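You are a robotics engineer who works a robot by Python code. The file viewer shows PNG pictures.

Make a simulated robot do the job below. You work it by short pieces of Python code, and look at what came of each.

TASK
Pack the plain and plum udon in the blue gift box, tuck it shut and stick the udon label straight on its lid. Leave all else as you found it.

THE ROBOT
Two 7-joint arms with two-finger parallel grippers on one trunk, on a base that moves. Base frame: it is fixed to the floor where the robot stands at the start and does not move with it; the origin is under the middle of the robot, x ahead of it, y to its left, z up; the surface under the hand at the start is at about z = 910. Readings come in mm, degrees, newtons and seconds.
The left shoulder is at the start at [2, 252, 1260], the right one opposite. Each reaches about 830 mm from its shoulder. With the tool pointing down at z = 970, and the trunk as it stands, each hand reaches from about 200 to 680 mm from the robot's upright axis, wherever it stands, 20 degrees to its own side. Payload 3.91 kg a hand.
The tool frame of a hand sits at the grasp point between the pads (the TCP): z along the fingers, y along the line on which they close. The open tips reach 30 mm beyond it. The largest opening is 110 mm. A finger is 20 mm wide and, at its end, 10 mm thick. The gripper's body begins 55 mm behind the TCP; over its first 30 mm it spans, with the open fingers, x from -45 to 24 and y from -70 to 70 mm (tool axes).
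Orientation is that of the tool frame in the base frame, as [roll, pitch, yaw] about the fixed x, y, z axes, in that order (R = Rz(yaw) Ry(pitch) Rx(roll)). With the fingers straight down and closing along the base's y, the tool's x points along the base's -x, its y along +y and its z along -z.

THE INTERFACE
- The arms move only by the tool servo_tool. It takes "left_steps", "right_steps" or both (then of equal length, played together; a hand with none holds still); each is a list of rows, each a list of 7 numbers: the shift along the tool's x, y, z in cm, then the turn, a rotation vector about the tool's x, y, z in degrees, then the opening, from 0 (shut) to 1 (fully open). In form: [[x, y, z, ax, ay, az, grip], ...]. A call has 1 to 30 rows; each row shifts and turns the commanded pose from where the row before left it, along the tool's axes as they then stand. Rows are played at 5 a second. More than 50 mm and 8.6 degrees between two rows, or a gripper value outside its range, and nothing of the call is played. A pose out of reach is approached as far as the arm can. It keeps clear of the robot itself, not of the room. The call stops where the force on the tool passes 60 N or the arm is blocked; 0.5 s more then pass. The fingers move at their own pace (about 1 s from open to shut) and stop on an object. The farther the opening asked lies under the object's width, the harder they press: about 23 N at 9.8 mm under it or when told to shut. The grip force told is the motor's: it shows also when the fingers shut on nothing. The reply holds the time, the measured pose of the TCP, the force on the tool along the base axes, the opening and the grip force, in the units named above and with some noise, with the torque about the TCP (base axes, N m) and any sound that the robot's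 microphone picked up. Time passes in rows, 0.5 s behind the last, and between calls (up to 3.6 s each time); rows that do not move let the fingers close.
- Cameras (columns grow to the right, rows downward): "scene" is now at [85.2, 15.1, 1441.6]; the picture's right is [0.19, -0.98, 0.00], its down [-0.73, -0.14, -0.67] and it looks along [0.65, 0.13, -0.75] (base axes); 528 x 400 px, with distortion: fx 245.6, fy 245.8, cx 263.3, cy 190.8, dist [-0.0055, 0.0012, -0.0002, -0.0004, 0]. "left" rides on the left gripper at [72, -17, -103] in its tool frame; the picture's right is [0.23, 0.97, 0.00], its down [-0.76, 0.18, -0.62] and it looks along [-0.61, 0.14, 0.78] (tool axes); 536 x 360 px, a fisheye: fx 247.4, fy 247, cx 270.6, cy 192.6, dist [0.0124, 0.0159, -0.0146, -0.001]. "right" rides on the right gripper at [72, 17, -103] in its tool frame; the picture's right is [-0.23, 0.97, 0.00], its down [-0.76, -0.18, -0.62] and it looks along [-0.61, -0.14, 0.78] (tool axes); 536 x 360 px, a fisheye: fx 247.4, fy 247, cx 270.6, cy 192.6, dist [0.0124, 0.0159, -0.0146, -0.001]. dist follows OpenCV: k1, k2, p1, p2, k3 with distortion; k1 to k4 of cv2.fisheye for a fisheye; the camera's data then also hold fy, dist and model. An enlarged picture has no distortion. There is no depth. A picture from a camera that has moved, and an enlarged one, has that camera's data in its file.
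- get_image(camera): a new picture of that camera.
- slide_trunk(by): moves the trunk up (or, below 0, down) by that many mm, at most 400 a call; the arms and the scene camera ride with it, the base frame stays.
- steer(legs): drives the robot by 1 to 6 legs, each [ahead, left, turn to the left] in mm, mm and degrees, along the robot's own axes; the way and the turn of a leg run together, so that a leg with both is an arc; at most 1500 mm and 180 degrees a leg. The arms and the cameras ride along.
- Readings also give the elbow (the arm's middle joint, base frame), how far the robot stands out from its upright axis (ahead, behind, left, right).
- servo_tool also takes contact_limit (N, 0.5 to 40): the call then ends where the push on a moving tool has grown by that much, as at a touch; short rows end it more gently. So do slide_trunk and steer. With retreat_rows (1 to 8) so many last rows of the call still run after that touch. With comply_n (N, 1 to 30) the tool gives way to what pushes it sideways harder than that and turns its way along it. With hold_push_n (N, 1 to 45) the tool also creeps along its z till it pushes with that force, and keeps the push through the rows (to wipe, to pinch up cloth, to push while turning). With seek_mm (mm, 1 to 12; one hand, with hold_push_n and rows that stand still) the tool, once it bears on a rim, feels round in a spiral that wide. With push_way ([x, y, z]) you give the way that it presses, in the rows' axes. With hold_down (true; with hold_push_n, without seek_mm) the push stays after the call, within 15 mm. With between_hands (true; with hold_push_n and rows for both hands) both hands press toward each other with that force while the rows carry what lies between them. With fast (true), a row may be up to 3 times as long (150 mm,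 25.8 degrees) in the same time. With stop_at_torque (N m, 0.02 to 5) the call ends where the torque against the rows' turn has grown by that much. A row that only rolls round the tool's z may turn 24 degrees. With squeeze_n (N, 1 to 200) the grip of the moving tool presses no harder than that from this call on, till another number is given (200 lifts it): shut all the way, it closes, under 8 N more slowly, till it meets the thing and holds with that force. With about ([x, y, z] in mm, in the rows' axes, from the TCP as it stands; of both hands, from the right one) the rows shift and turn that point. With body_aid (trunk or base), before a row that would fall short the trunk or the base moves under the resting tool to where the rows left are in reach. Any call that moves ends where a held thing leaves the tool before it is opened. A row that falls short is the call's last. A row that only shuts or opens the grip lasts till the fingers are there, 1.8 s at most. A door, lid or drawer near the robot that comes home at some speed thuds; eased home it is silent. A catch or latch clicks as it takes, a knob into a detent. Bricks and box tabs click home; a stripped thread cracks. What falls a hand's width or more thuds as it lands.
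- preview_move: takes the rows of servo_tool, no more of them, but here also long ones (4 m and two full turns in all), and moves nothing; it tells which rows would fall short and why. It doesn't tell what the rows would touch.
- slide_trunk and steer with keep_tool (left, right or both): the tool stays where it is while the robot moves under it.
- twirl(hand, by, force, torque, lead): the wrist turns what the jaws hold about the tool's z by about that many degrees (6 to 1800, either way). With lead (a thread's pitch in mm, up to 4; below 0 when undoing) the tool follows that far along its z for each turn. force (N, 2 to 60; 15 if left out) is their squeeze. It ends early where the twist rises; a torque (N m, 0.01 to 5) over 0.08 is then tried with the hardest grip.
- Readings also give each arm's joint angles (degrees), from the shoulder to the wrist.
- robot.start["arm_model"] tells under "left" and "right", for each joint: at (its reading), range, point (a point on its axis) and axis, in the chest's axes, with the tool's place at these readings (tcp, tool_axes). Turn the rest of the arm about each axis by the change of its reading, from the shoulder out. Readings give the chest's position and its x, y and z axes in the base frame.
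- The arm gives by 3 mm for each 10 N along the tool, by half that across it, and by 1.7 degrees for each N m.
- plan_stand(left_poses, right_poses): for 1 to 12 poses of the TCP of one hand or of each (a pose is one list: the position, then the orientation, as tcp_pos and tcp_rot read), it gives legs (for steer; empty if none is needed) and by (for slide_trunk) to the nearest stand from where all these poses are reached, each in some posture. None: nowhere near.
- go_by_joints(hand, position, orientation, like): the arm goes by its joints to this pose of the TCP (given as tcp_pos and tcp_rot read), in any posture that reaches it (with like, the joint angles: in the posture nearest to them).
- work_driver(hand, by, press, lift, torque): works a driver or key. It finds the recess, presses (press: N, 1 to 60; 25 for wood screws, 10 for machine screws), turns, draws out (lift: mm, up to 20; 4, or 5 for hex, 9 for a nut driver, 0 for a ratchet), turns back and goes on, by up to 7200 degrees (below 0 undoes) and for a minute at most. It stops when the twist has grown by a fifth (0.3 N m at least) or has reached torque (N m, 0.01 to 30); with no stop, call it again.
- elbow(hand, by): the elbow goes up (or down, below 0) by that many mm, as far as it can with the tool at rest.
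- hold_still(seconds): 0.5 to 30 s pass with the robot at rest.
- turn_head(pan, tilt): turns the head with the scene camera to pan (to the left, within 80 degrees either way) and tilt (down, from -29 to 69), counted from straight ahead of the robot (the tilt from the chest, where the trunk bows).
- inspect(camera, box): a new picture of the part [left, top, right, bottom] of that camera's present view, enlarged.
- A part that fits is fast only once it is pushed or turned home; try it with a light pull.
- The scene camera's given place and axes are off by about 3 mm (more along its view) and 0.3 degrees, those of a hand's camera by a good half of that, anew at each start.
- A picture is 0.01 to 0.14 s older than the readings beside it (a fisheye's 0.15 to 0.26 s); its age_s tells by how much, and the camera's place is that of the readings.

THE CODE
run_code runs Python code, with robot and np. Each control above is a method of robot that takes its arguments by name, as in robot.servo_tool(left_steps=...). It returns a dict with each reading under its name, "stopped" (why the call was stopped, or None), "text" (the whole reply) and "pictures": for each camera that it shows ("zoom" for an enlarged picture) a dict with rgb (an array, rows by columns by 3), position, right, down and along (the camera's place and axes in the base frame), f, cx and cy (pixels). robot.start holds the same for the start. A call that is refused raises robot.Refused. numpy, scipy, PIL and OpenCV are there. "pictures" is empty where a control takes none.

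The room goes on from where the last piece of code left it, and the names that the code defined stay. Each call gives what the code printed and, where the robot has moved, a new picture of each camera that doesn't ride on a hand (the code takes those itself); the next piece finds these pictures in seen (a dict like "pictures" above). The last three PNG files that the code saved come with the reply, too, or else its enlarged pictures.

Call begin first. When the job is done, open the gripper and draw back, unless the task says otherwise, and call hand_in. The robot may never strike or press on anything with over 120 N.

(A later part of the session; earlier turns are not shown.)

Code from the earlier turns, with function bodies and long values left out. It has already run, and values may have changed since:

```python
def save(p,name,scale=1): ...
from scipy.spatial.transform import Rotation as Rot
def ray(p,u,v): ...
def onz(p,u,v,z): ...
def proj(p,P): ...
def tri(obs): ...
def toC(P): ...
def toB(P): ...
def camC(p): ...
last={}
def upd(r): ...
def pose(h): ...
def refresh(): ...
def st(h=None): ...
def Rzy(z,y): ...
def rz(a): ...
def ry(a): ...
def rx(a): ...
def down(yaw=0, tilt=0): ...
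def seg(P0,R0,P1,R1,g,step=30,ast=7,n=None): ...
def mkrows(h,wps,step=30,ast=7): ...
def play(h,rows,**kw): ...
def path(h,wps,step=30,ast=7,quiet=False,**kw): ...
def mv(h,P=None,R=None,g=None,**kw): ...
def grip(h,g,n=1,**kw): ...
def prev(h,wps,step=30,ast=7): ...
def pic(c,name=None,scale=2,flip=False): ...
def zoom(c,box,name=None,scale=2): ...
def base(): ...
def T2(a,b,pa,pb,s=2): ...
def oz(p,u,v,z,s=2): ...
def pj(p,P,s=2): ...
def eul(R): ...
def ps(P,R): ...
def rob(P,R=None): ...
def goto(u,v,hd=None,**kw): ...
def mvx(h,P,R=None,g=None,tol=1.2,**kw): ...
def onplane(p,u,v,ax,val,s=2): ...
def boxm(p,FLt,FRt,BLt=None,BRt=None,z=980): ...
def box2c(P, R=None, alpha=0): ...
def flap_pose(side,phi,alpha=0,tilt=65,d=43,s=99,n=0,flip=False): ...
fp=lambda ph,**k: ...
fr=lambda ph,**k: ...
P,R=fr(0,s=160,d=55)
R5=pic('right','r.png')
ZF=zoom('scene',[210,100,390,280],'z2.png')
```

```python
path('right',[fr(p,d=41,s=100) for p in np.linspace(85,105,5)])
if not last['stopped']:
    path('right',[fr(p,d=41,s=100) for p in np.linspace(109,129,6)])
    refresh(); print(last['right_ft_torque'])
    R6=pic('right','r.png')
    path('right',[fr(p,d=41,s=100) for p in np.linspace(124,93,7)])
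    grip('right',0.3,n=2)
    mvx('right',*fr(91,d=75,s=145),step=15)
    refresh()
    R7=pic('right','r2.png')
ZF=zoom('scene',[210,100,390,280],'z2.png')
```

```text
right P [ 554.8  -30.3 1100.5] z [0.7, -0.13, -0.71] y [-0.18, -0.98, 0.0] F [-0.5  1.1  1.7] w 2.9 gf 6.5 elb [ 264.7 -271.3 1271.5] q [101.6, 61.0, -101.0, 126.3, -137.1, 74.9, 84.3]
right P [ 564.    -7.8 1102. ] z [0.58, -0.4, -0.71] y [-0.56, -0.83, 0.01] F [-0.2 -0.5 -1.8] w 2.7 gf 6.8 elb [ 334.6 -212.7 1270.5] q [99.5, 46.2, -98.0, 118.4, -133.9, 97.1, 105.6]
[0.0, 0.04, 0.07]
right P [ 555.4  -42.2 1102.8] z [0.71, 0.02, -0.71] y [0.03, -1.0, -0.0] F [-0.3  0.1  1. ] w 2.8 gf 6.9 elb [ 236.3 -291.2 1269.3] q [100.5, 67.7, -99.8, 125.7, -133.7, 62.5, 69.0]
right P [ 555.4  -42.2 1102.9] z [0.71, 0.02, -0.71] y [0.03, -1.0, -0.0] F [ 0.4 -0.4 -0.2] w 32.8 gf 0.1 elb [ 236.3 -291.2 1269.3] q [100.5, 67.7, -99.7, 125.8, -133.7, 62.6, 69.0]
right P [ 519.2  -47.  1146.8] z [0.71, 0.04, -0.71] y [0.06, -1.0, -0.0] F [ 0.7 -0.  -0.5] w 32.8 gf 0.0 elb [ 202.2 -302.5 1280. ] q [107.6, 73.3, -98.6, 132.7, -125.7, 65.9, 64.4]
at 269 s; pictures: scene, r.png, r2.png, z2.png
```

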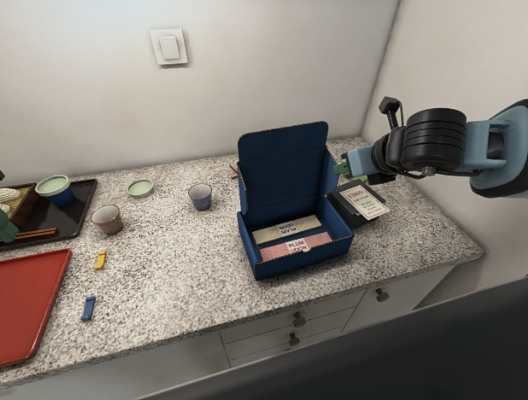

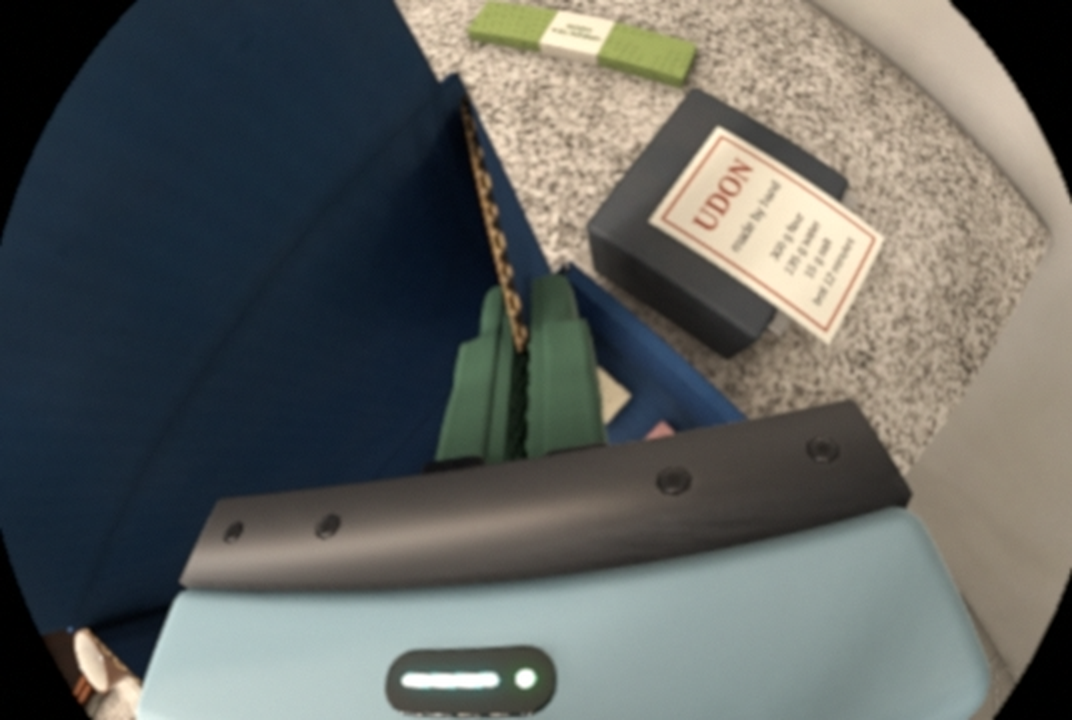

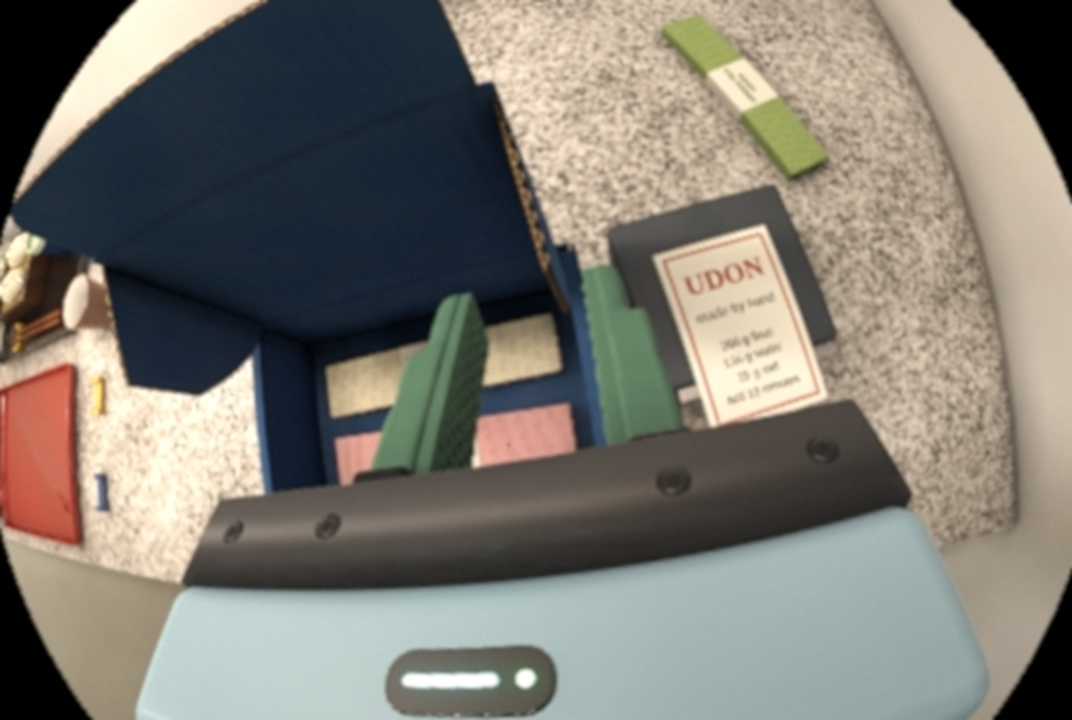

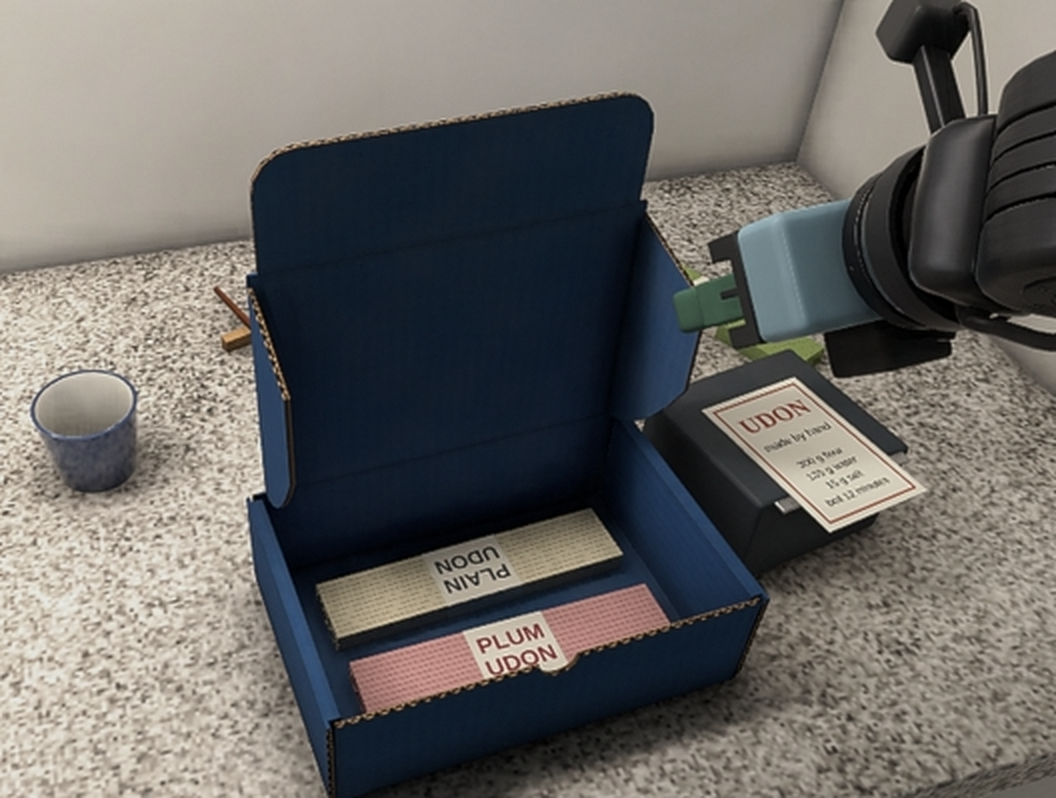

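```python
boxm(ZF,(327,724),(771,598),(248,500))
print('Rtip',oz(R7,549,273,1107),'lidTR',T2((494,86),(644,201),R7,ZF),'Ltip',T2((127,386),(287,400),R7,ZF),'lidTL',T2((105,265),(248,277),R7,ZF), 'Rlow',T2((568,312),(689,385),R7,ZF))
print('crease top',oz(R7,498,106,1128),oz(R7,494,86,1136))
ZG=zoom('right',[220,20,340,180],'z1.png')
```

```text
FL [449.5 179.  980. ] FR [461.5 -71.1 980. ] yaw 2.8 [606.5 189.  980. ] 
Rtip [ 556.   -47.4 1107. ] lidTR (array([ 614.8,  -40.2, 1142. ]), [0.1, 0.1]) Ltip (array([ 540.1,  173.5, 1113.9]), [0.8, 0.8]) lidTL (array([ 604.2,  177. , 1136.5]), [2.9, 2.9]) Rlow (array([ 551.4,  -49.7, 1063.1]), [1.3, 1.3])
crease top [ 616.9  -38.4 1128. ] [ 620.1  -39.1 1136. ]
at 269 s; pictures: z1.png
```

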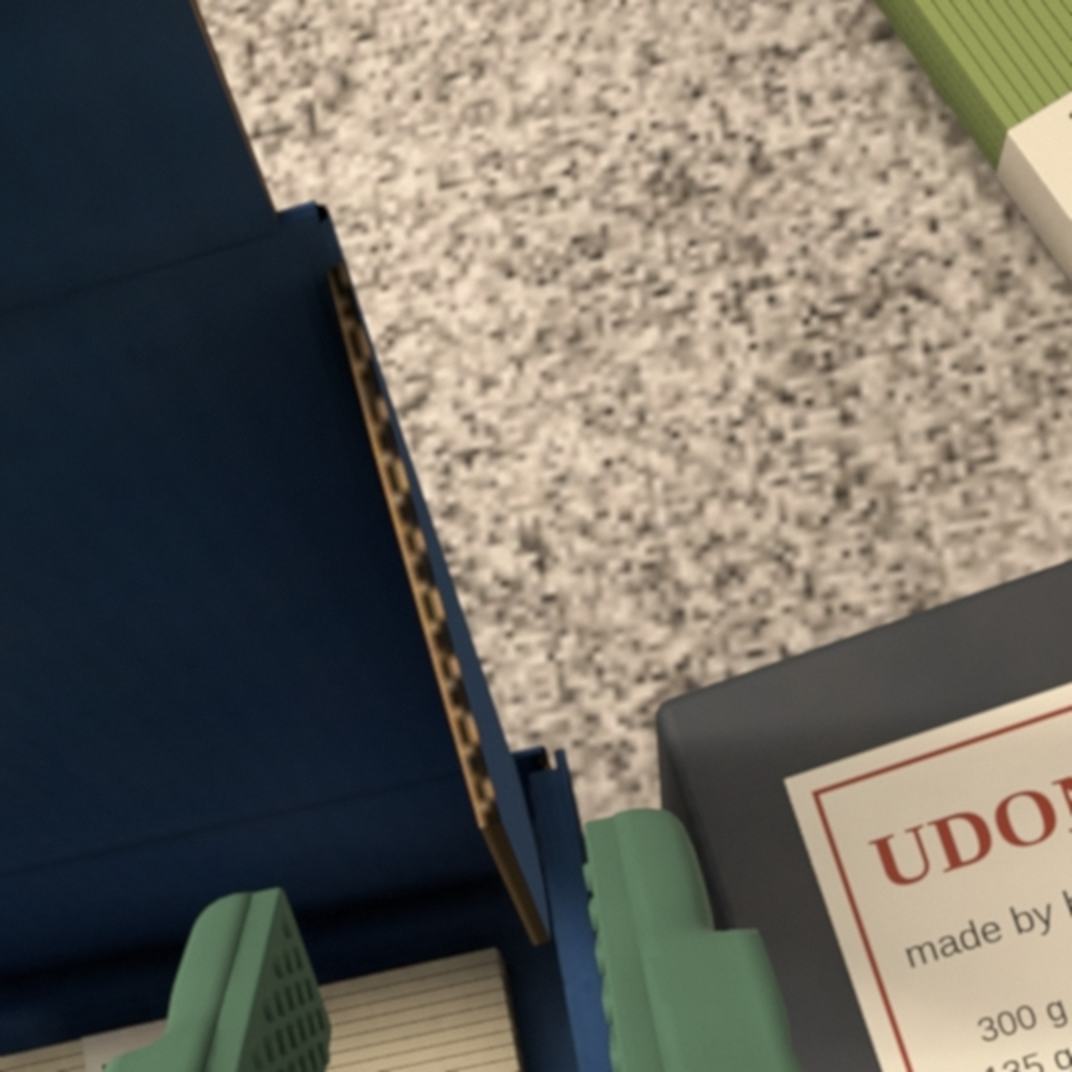

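```python
BX=dict(H=np.array([611.3,72.6]),psi=2.8)
mvx('right',*fr(85,d=60,s=125),step=10)
mvx('right',*fr(85,d=40,s=100),step=10)
R6=pic('right','r.png')
grip('right',0.0,n=2,squeeze_n=8)
path('right',[fr(p,d=40,s=100) for p in np.linspace(89,134,12)])
refresh(); print(last['right_ft_torque'])
path('right',[fr(p,d=40,s=100) for p in np.linspace(129,93,8)])
grip('right',0.3,n=2)
mvx('right',*fr(91,d=75,s=145),step=15)
refresh()
R7=pic('right')
ZG=zoom('right',[220,20,340,180],'z1.png')
ZF=zoom('scene',[210,100,390,280],'z2.png')
```

```text
right P [ 536.4  -51.4 1127.7] z [0.7, 0.1, -0.71] y [0.14, -0.99, -0.0] F [-0.4  0.2 -1.4] w 32.8 gf 0.1 elb [ 205.2 -301.8 1275.2] q [104.8, 73.1, -99.6, 128.2, -125.5, 58.9, 58.1]
right P [ 556.4  -47.8 1101.8] z [0.7, 0.1, -0.7] y [0.14, -0.99, 0.0] F [-0.4  0.7 -0.3] w 32.8 gf 0.0 elb [ 219.1 -299.7 1268.4] q [100.9, 70.0, -100.5, 124.2, -130.1, 55.9, 60.0]
right P [ 556.   -48.3 1101.4] z [0.7, 0.1, -0.7] y [0.14, -0.99, 0.0] F [-0.2 -0.6  0.4] w 2.8 gf 9.9 elb [ 217.7 -296.1 1269.3] q [100.9, 70.1, -100.5, 124.4, -130.3, 55.9, 60.1]
right P [ 571.7    0.1 1101.4] z [0.53, -0.47, -0.71] y [-0.66, -0.75, 0.01] F [ 0.3 -1.1  0.2] w 2.8 gf 10.4 elb [ 346.  -188.6 1271. ] q [99.2, 41.3, -97.9, 113.8, -131.9, 101.9, 111.0]
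[-0.07, 0.03, 0.08]
right P [ 555.4  -38.3 1103. ] z [0.71, -0.01, -0.71] y [-0.01, -1.0, -0.0] F [-0.1 -0.1 -1.1] w 2.8 gf 9.9 elb [ 241.9 -287.1 1268.6] q [101.0, 66.1, -100.1, 126.0, -134.6, 65.1, 72.4]
right P [ 554.6  -38.6 1103. ] z [0.71, 0.0, -0.7] y [-0.01, -1.0, -0.01] F [ 0.1 -0.4  0.3] w 32.7 gf 0.0 elb [ 237.9 -287.3 1268.3] q [100.9, 66.3, -99.9, 126.0, -134.5, 64.6, 72.5]
right P [ 520.8  -42.2 1147.3] z [0.71, 0.02, -0.71] y [0.03, -1.0, -0.0] F [ 0.5  0.2 -0.1] w 32.7 gf 0.1 elb [ 211.3 -299.6 1278.3] q [105.5, 71.7, -96.1, 132.7, -126.8, 68.5, 67.2]
at 284 s; pictures: scene, r.png, z1.png, z2.png
```

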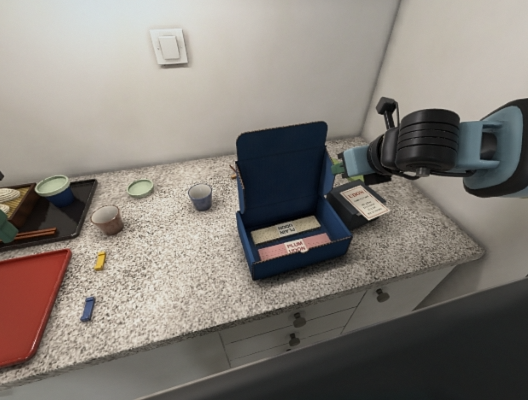

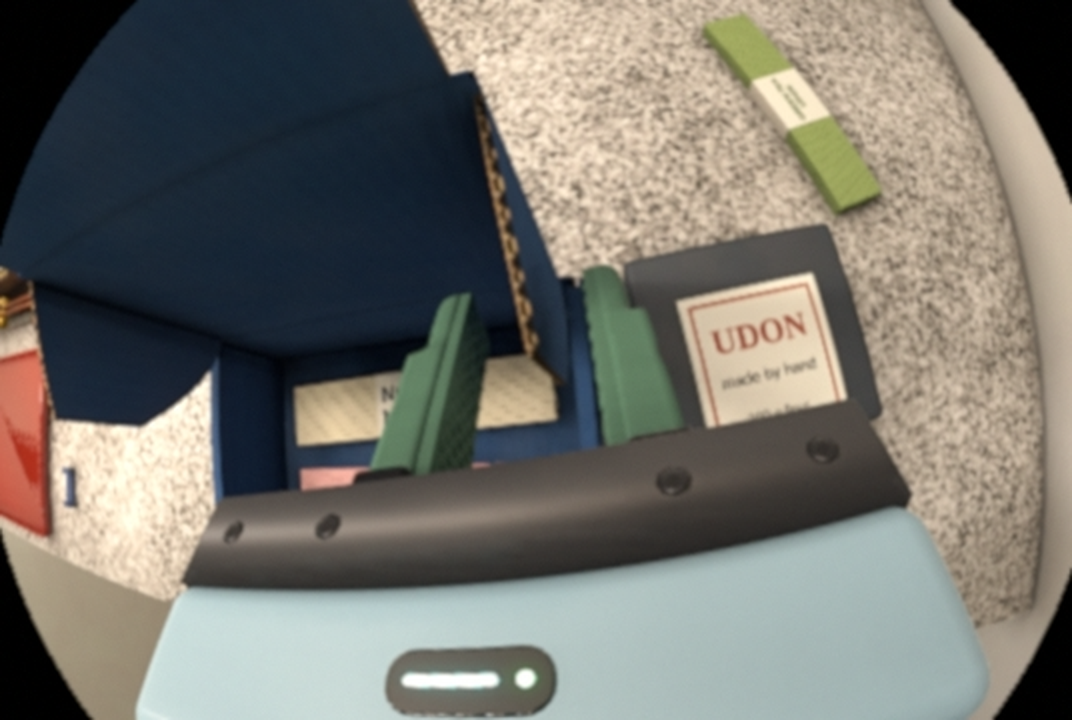

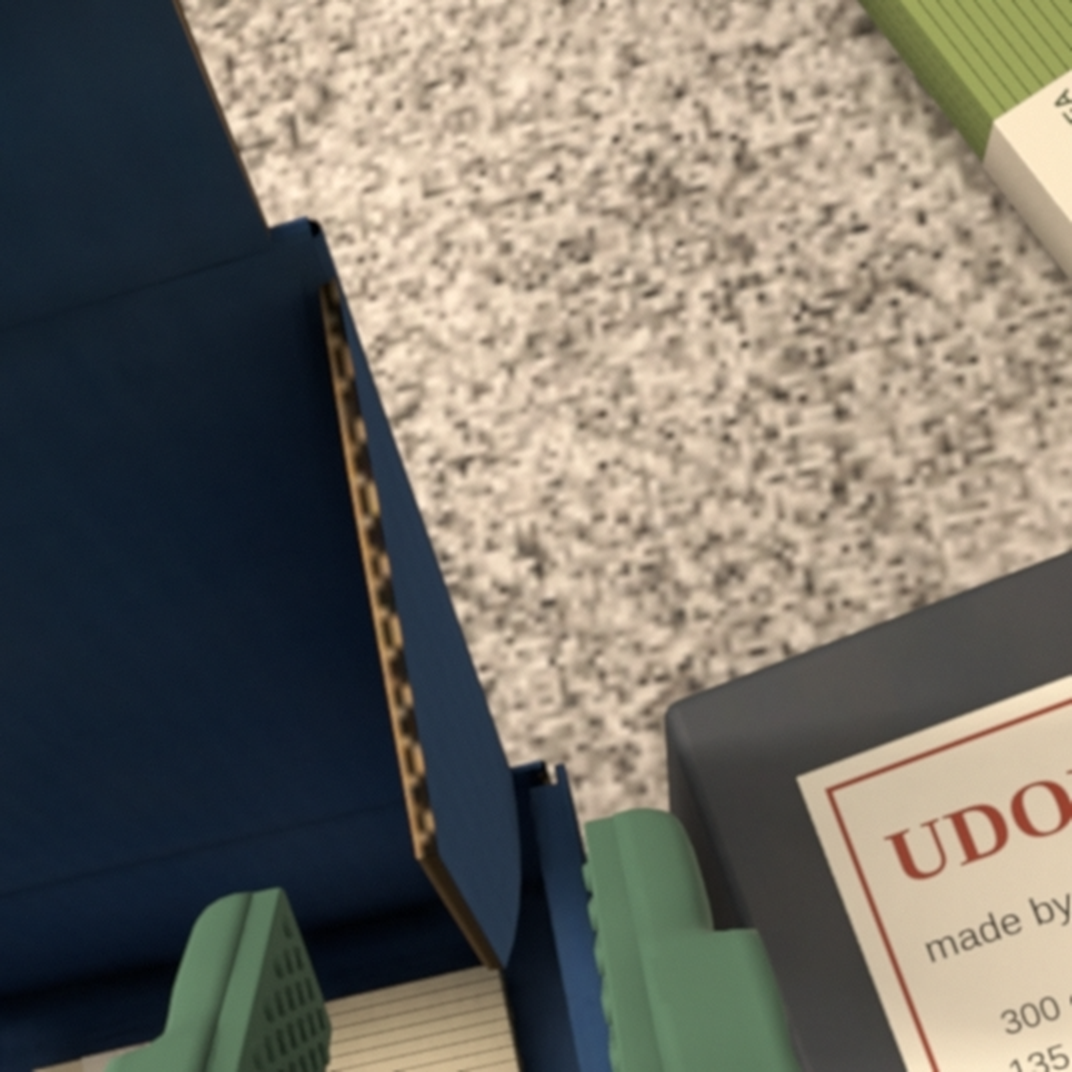

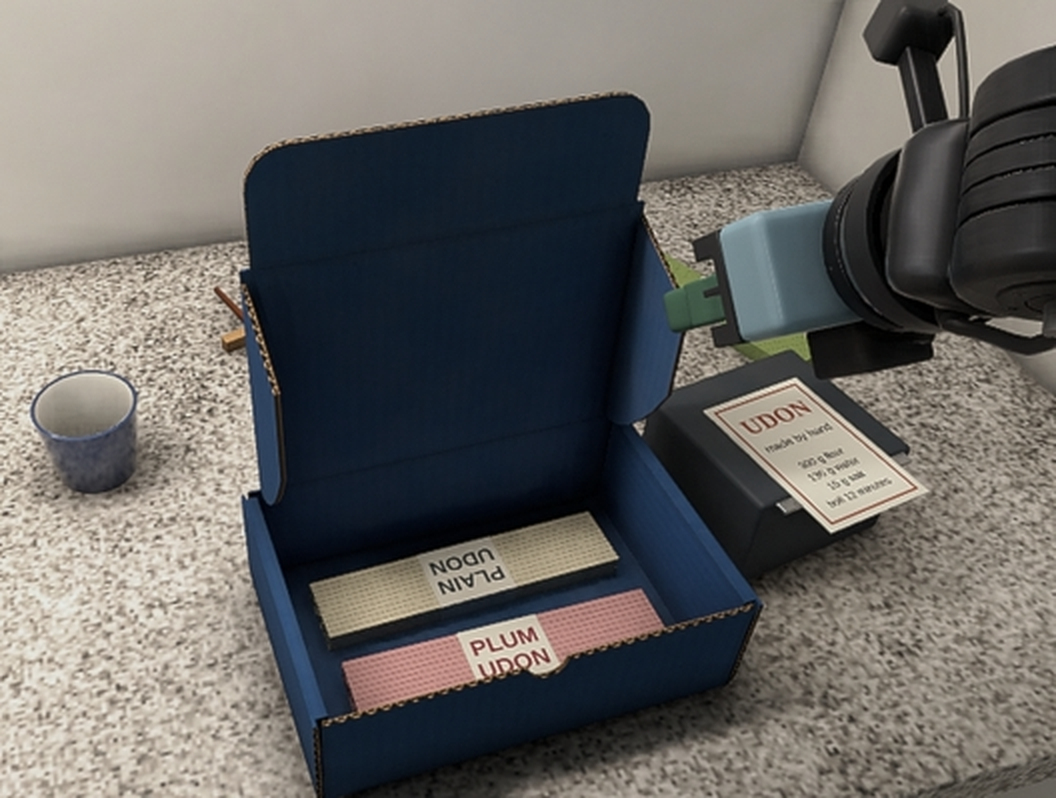

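```python
boxm(ZF,(313,722),(763,603),(243,497))
print('Rtip',oz(ZG,425,855,1107),'crease top',oz(ZG,329,284,1128),'lidTR',T2((314,222),(641,202),ZG,ZF),'BR',oz(ZG,565,766,981))
mv('right',[480,-40,1200],down(0,35)@rz(180),step=20)
goto(0,230,0)
upd(robot.turn_head(pan=-12,tilt=42))
```

```text
FL [453.3 185.5 980. ] FR [460.6 -64.7 980. ] yaw 1.7 [610.3 191.5 980. ] 
Rtip [ 557.4  -34.5 1107. ] crease top [ 621.7  -35.6 1128. ] lidTR (array([ 616. ,  -37.7, 1142.2]), [0.9, 0.9]) BR [616.3 -49.2 981. ]
right P [ 478.7  -39.  1197.1] z [0.58, 0.0, -0.81] y [0.0, -1.0, 0.0] F [ 0.5 -0.1 -0.1] w 32.7 gf 0.0 elb [ 207.2 -295.9 1305.2] q [115.4, 71.0, -91.8, 133.8, -105.9, 81.2, 63.7]
left P [ 383.8  520.  1203.1] z [-0.0, -0.0, -1.0] y [0.0, 1.0, -0.0] F [ 0.3  0.3 -0.6] w 32.4 gf 0.1 elb [ 163.   741.  1391.7] q [137.7, 56.2, -118.0, 112.4, 113.1, -88.8, 50.5]
right P [ 399.6  -70.3 1197.7] z [0.58, -0.0, -0.82] y [0.0, -1.0, 0.0] F [ 0.2 -0.4 -0.3] w 32.7 gf 0.0 elb [ 127.1 -327.9 1307.9] q [115.4, 70.9, -91.8, 133.5, -105.8, 81.3, 63.6]
base [ -4.8 227. ] hd 0.0 out [436.0, 280.0, 591.0, 621.0] trunk [-516.0, -2.0] chest [ -18.8  227.5 1263.3]
at 288 s; pictures: scene
```

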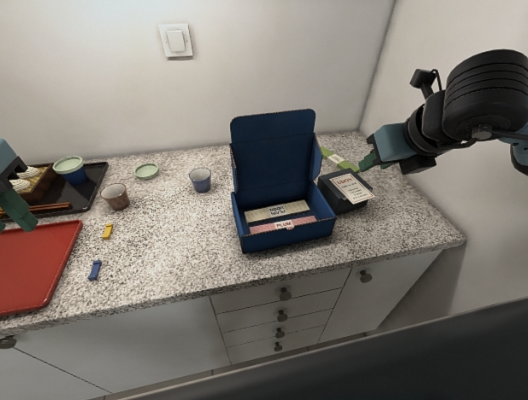

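```python
goto(-5,255,0)
mv('right',[370,0,1230],down(-90,0),step=25)
goto(65,235,-10)
upd(robot.turn_head(pan=-5,tilt=42))
BX=dict(H=np.array([613.5,73.5]),psi=1.7)
LL=156.
def tuck_pose(ph,alpha=0,beta=35,d=38,v=-10,n=0):
    R=down(-90,beta); tip=np.array([n,v,d]); P=tip-30*R[:,2]
    Q=ry(-ph); P=Q@P+np.array([0,0,LL]); R=Q@R
    return box2c(P,R,alpha)
prev('left',[([560,260,1260],down(-70,30)),tuck_pose(-10,d=85),tuck_pose(-10)]+[tuck_pose(p) for p in (20,50,80,105)])
ZF=zoom('scene',[180,90,360,270],'z2.png')
```

```text
left P [ 382.6  549.1 1204.1] z [-0.0, -0.0, -1.0] y [0.0, 1.0, -0.0] F [ 0.   1.  -0.1] w 32.4 gf 0.0 elb [ 163.6  771.2 1387.5] q [137.7, 56.2, -118.0, 112.4, 113.1, -88.8, 50.5]
right P [ 399.   -42.4 1198. ] z [0.58, -0.0, -0.82] y [0.0, -1.0, 0.0] F [-0.5  0.6  0.4] w 32.7 gf 0.1 elb [ 130.1 -300.6 1304. ] q [115.4, 70.9, -91.8, 133.5, -105.8, 81.3, 63.6]
base [  0.5 257.5] hd 0.0 out [435.0, 280.0, 592.0, 621.0] trunk [-516.0, -2.0] chest [ -20.8  257.1 1264.3]
right P [ 368.9   -0.2 1234.7] z [0.01, 0.0, -1.0] y [1.0, -0.0, 0.01] F [ 0.6  0.3 -0.2] w 32.7 gf 0.1 elb [ 200.5 -249.  1345.9] q [118.3, 54.0, -88.1, 113.1, -70.3, 102.4, -28.8]
left P [ 491.1  454.6 1205.4] z [0.0, -0.0, -1.0] y [0.18, 0.98, -0.0] F [-0.8 -0.3 -0.3] w 32.4 gf 0.0 elb [ 318.5  709.1 1388.1] q [137.5, 56.1, -118.1, 112.3, 113.0, -88.7, 50.5]
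right P [ 382.7  -82.1 1233.9] z [0.01, 0.0, -1.0] y [0.98, -0.17, 0.01] F [-0.5  0.3  0.5] w 32.7 gf 0.0 elb [ 177.1 -299.2 1344.8] q [118.3, 54.1, -88.1, 113.2, -70.2, 102.4, -28.6]
base [ 66.2 232.5] hd -10.1 out [434.0, 280.0, 590.0, 571.0] trunk [-517.0, -2.0] chest [  42.7  236.2 1263.6]
every row is in reach
at 296 s; pictures: scene, z2.png
```

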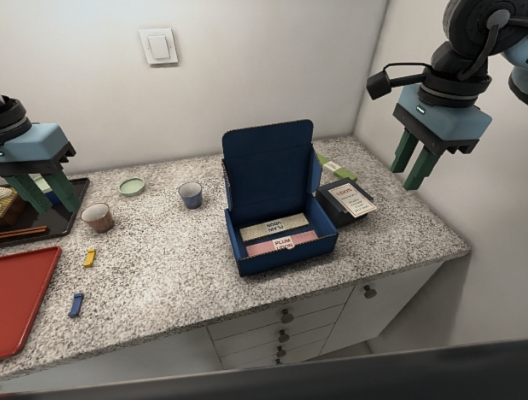

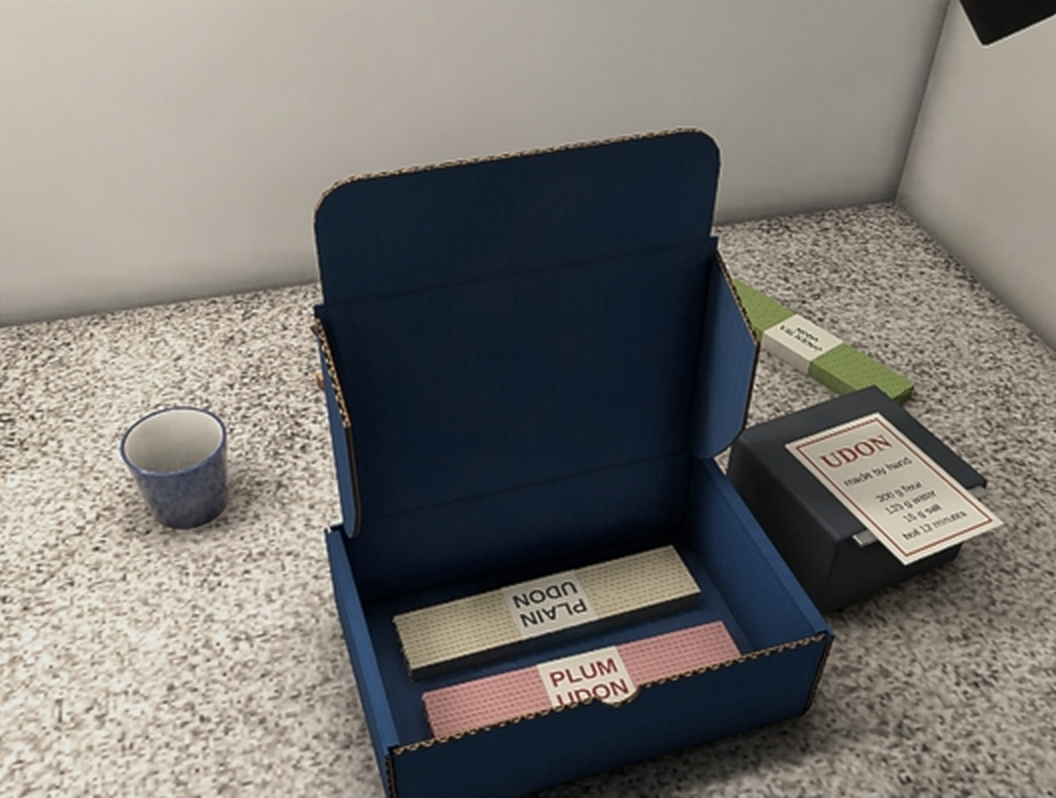

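```python
mvx('left',[612,250,1245],down(-88.3,35),g=0.3,step=25)
refresh()
L7=pic('left','l.png')
ZG=zoom('left',[200,110,340,250],'z1.png')
ZF=zoom('scene',[180,90,360,270],'z2.png')
```

```text
left P [ 613.   249.2 1244.1] z [0.01, -0.57, -0.82] y [1.0, 0.03, -0.0] F [0.2 0.1 1.3] w 32.4 gf 0.0 elb [ 410.4  588.  1348.2] q [114.0, 33.8, -94.7, 78.1, 123.4, -69.2, -35.7]
at 300 s; pictures: scene, l.png, z1.png, z2.png
```

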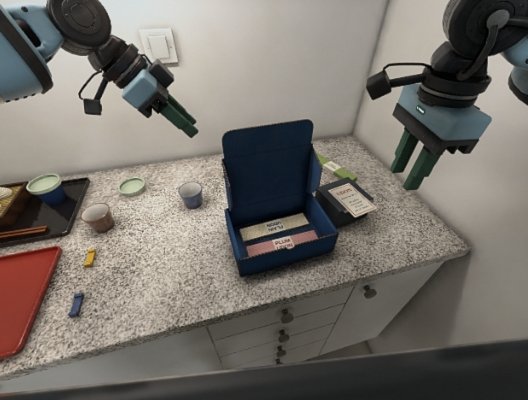

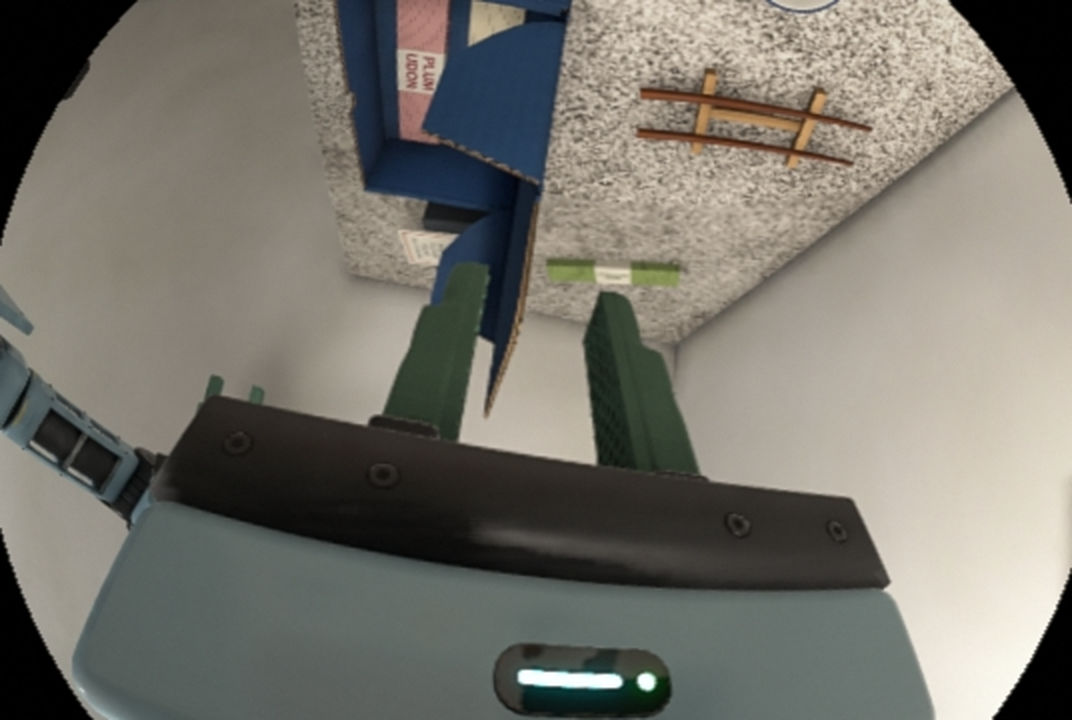

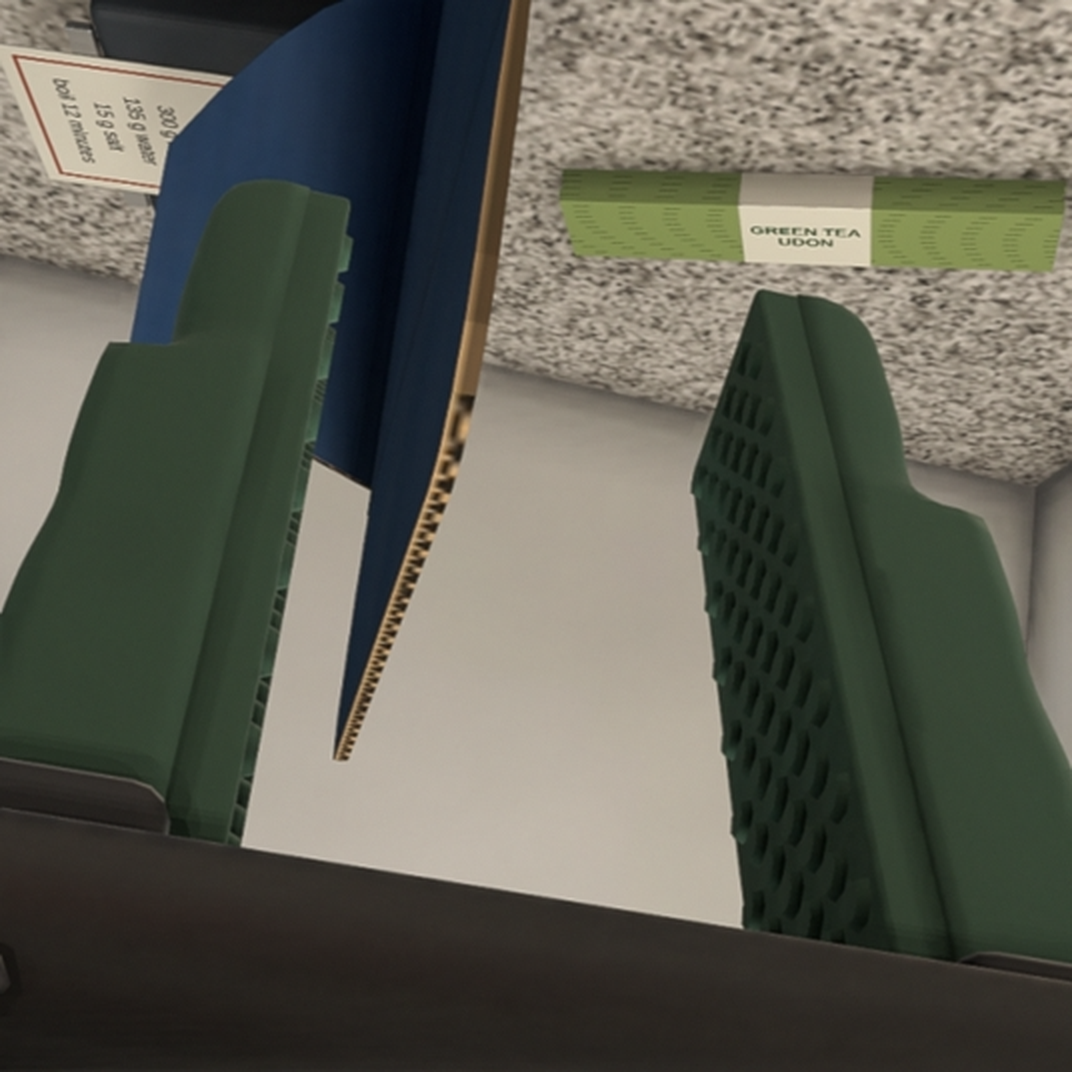

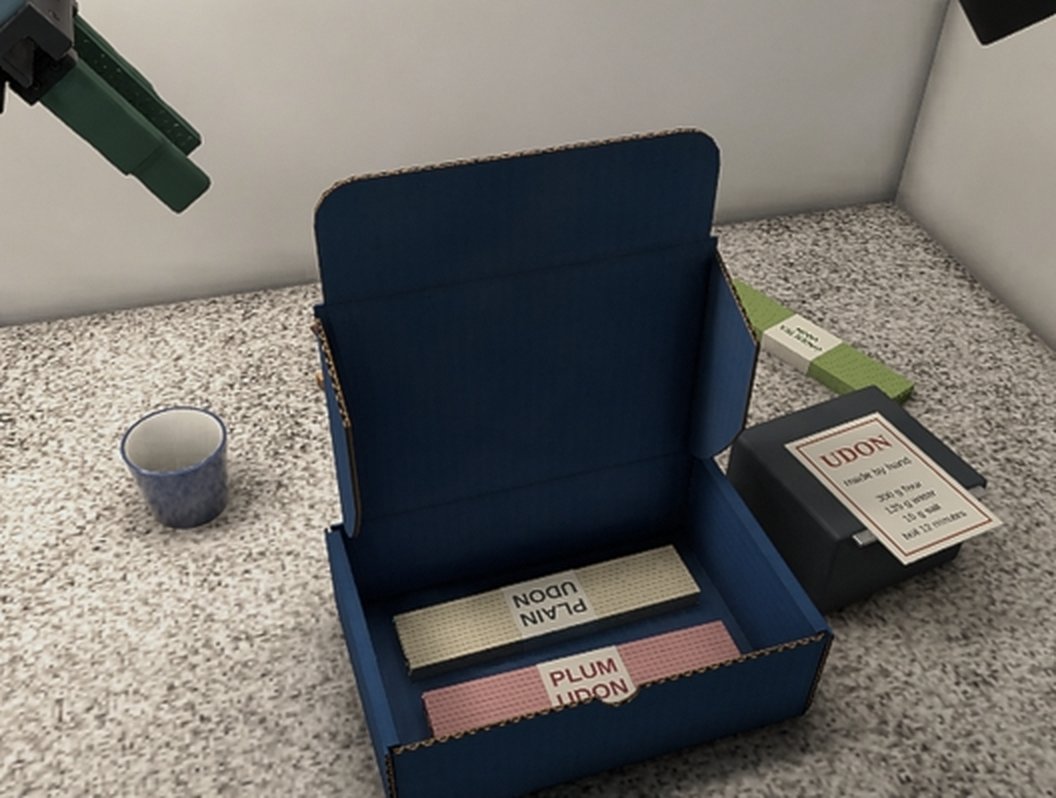

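```python
boxm(ZF,(386,750),(833,634),(326,531))
print('lidTL',T2((538,199),(315,305),L7,ZF),'lidTR',T2((368,515),(717,238),ZG,ZF),'tuck TL',T2((464,398),(338,183),ZG,ZF),'tuck TR',T2((341,760),(697,129),ZG,ZF),'Ltip',T2((424,131),(346,426),L7,ZF))
print('BL',oz(L7,568,8,981),'FR',oz(L7,364,189,980))
```

```text
FL [453.  185.1 980. ] FR [460.1 -63.8 980. ] yaw 1.6 [609.9 191.5 980. ] 
lidTL (array([ 611.1,  179.7, 1140.1]), [0.2, 0.2]) lidTR (array([ 618.4,  -42. , 1139.4]), [0.3, 0.3]) tuck TL (array([ 615.8,  162.1, 1199.3]), [3.0, 3.0]) tuck TR (array([ 620.7,  -22.6, 1204.6]), [0.4, 0.4]) Ltip (array([ 548.3,  177.5, 1110.6]), [0.5, 0.5])
BL [605.5 192.  981. ] FR [451.5 -63.4 980. ]
at 300 s; pictures: none, as the robot has not moved
```

```python
BX=dict(H=np.array([614.,67.5]),psi=1.7); LL=157.
mvx('left',*tuck_pose(-3,d=85,v=10),step=25)
mvx('left',*tuck_pose(-3,d=38,v=-5),step=10)
L7=pic('left','l.png')
grip('left',0.0,n=2,squeeze_n=10)
path('left',[tuck_pose(p,v=-5) for p in np.linspace(2,50,10)])
refresh(); st('left'); print(last['left_ft_torque'])
ZF=zoom('scene',[180,90,360,270],'z2.png')
L8=pic('left','l2.png')
```

```text
left P [ 617.6   93.  1247.3] z [-0.02, -0.58, -0.82] y [1.0, 0.03, -0.05] F [ 0.5 -0.3  0.3] w 32.4 gf 0.1 elb [ 426.7  435.4 1349.6] q [112.1, 7.0, -93.8, 51.7, 125.3, -70.3, -34.6]
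left P [ 616.3   79.8 1200.7] z [-0.03, -0.58, -0.82] y [1.0, 0.03, -0.06] F [-0.9  0.1  0.2] w 32.4 gf 0.2 elb [ 431.3  428.9 1323.8] q [107.6, 6.2, -93.9, 53.0, 122.3, -66.7, -34.1]
left P [ 616.1   79.6 1201.1] z [-0.02, -0.58, -0.82] y [1.0, 0.03, -0.05] F [ 0.8 -0.3 -0.3] w 2.4 gf 10.2 elb [ 431.8  431.7 1324.7] q [107.6, 6.5, -93.9, 53.8, 121.8, -66.0, -33.7]
left P [ 564.4   79.6 1179. ] z [0.64, -0.56, -0.53] y [0.65, 0.02, 0.76] F [-0.9  1.1  3.5] w 3.0 gf 10.1 elb [ 416.5  470.3 1396.9] q [122.5, 12.1, -116.8, 102.6, 44.3, -43.1, 28.3]
left P [ 564.    79.5 1178.8] z [0.64, -0.56, -0.53] y [0.65, 0.02, 0.76] F [-1.5 -0.3  2.9] w 2.9 gf 10.2 elb [ 416.5  470.3 1396.9] q [122.5, 12.1, -116.7, 102.7, 44.2, -43.2, 28.4]
[-0.09, 0.09, 0.08]
at 311 s; pictures: scene, l.png, z2.png, l2.png
```

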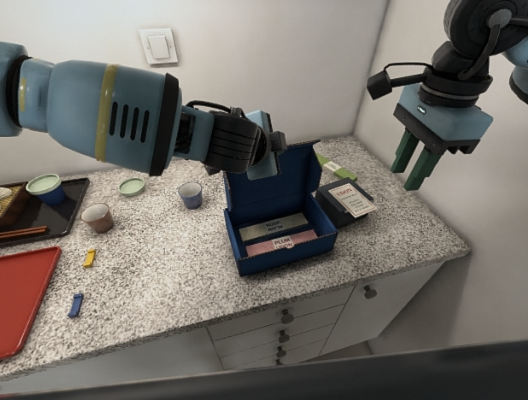

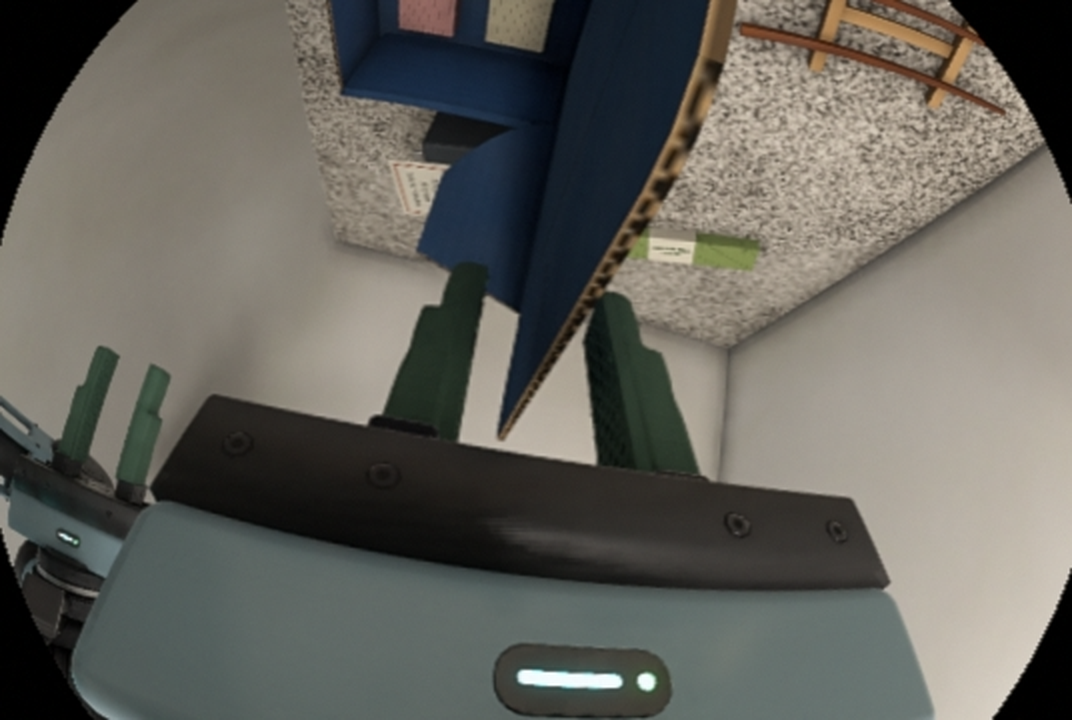

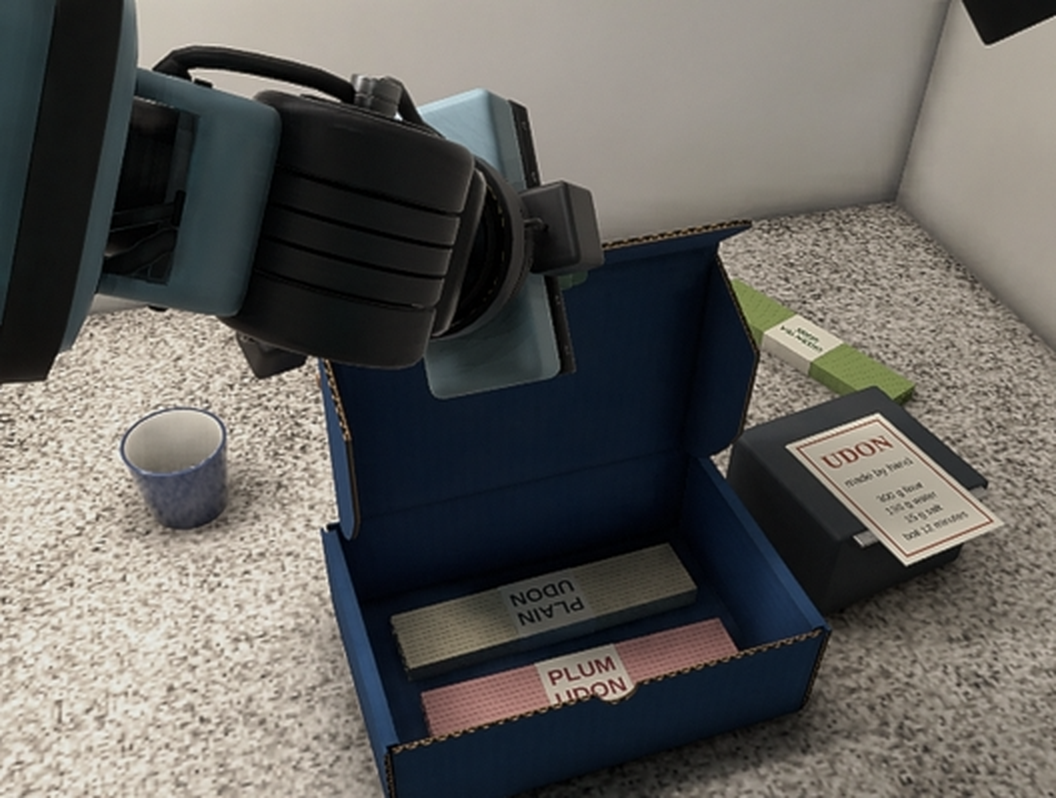

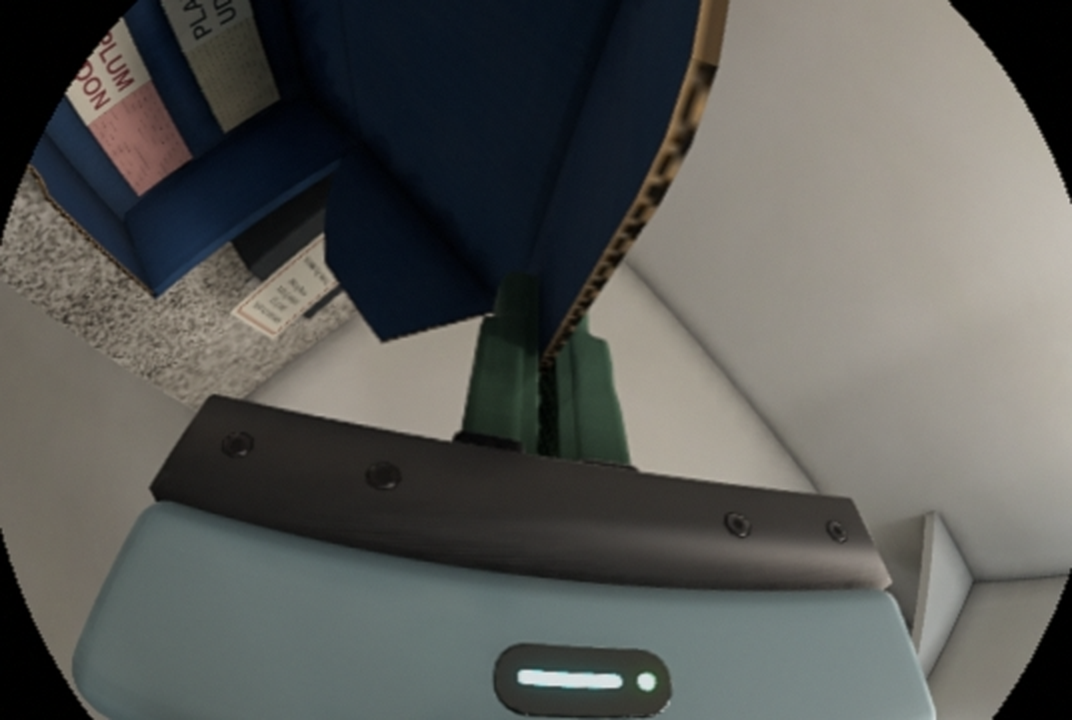

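```python
path('left',[tuck_pose(p,v=-5) for p in np.linspace(55,80,6)])
if abs(last['left_ft_force'][2])<8 and not last['stopped']:
    path('left',[tuck_pose(p,v=-5) for p in np.linspace(85,103,5)])
    refresh(); st('left'); print(last['left_ft_torque'])
    ZF=zoom('scene',[180,90,360,270],'z1.png')
    path('left',[tuck_pose(p,v=-5) for p in np.linspace(98,68,7)])
    grip('left',0.35,n=2)
    mv('left',*tuck_pose(66,d=85,v=25),step=15)
    mvx('left',[570,270,1190],down(-88.3,50),step=25)
    refresh()
L8=pic('left','l2.png')
ZF=zoom('scene',[180,90,360,270],'z2.png')
```

```text
left P [ 551.3   78.5 1148.6] z [0.82, -0.55, -0.14] y [0.17, 0.01, 0.99] F [-1.4  0.5  3.9] w 2.9 gf 9.5 elb [ 433.   441.1 1340.1] q [112.8, 7.2, -122.9, 108.2, 3.5, -69.1, 38.8]
left P [ 553.4   76.8 1124.6] z [0.81, -0.55, 0.18] y [-0.22, -0.01, 0.98] F [-1.   0.8  3.1] w 2.7 gf 10.1 elb [ 435.7  422.7 1280.3] q [102.3, 4.2, -127.9, 101.5, -20.8, -82.2, 33.3]
left P [ 553.3   76.8 1124.6] z [0.81, -0.55, 0.18] y [-0.22, -0.01, 0.98] F [-0.4  0.9  4.3] w 2.7 gf 9.4 elb [ 435.7  422.7 1280.3] q [102.3, 4.2, -127.9, 101.5, -20.7, -82.2, 33.2]
[0.0, -0.05, -0.12]
left P [ 557.8   77.4 1162.4] z [0.78, -0.55, -0.3] y [0.37, 0.01, 0.93] F [-0.1 -2.3  2.3] w 2.6 gf 9.7 elb [ 435.   468.1 1330.6] q [110.4, 12.6, -112.2, 107.6, 16.9, -61.5, 28.8]
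left P [ 557.6   77.9 1162.3] z [0.78, -0.55, -0.31] y [0.38, 0.01, 0.93] F [0.6 0.3 0. ] w 38.8 gf 0.0 elb [ 436.   466.5 1332.4] q [110.5, 12.7, -112.1, 107.6, 17.6, -61.3, 28.6]
left P [ 512.9  107.  1180.8] z [0.77, -0.55, -0.33] y [0.4, 0.01, 0.92] F [ 0.1 -0.2  0.4] w 38.8 gf 0.1 elb [ 431.   495.5 1351.8] q [114.1, 16.8, -110.6, 119.5, 21.0, -67.4, 30.0]
left P [ 570.5  269.8 1190.8] z [0.02, -0.77, -0.64] y [1.0, 0.03, -0.0] F [-0.2 -0.6  0.2] w 38.8 gf 0.1 elb [ 381.3  665.7 1318. ] q [110.4, 48.2, -101.2, 98.0, 130.5, -46.7, -42.5]
at 323 s; pictures: scene, z1.png, l2.png, z2.png
```

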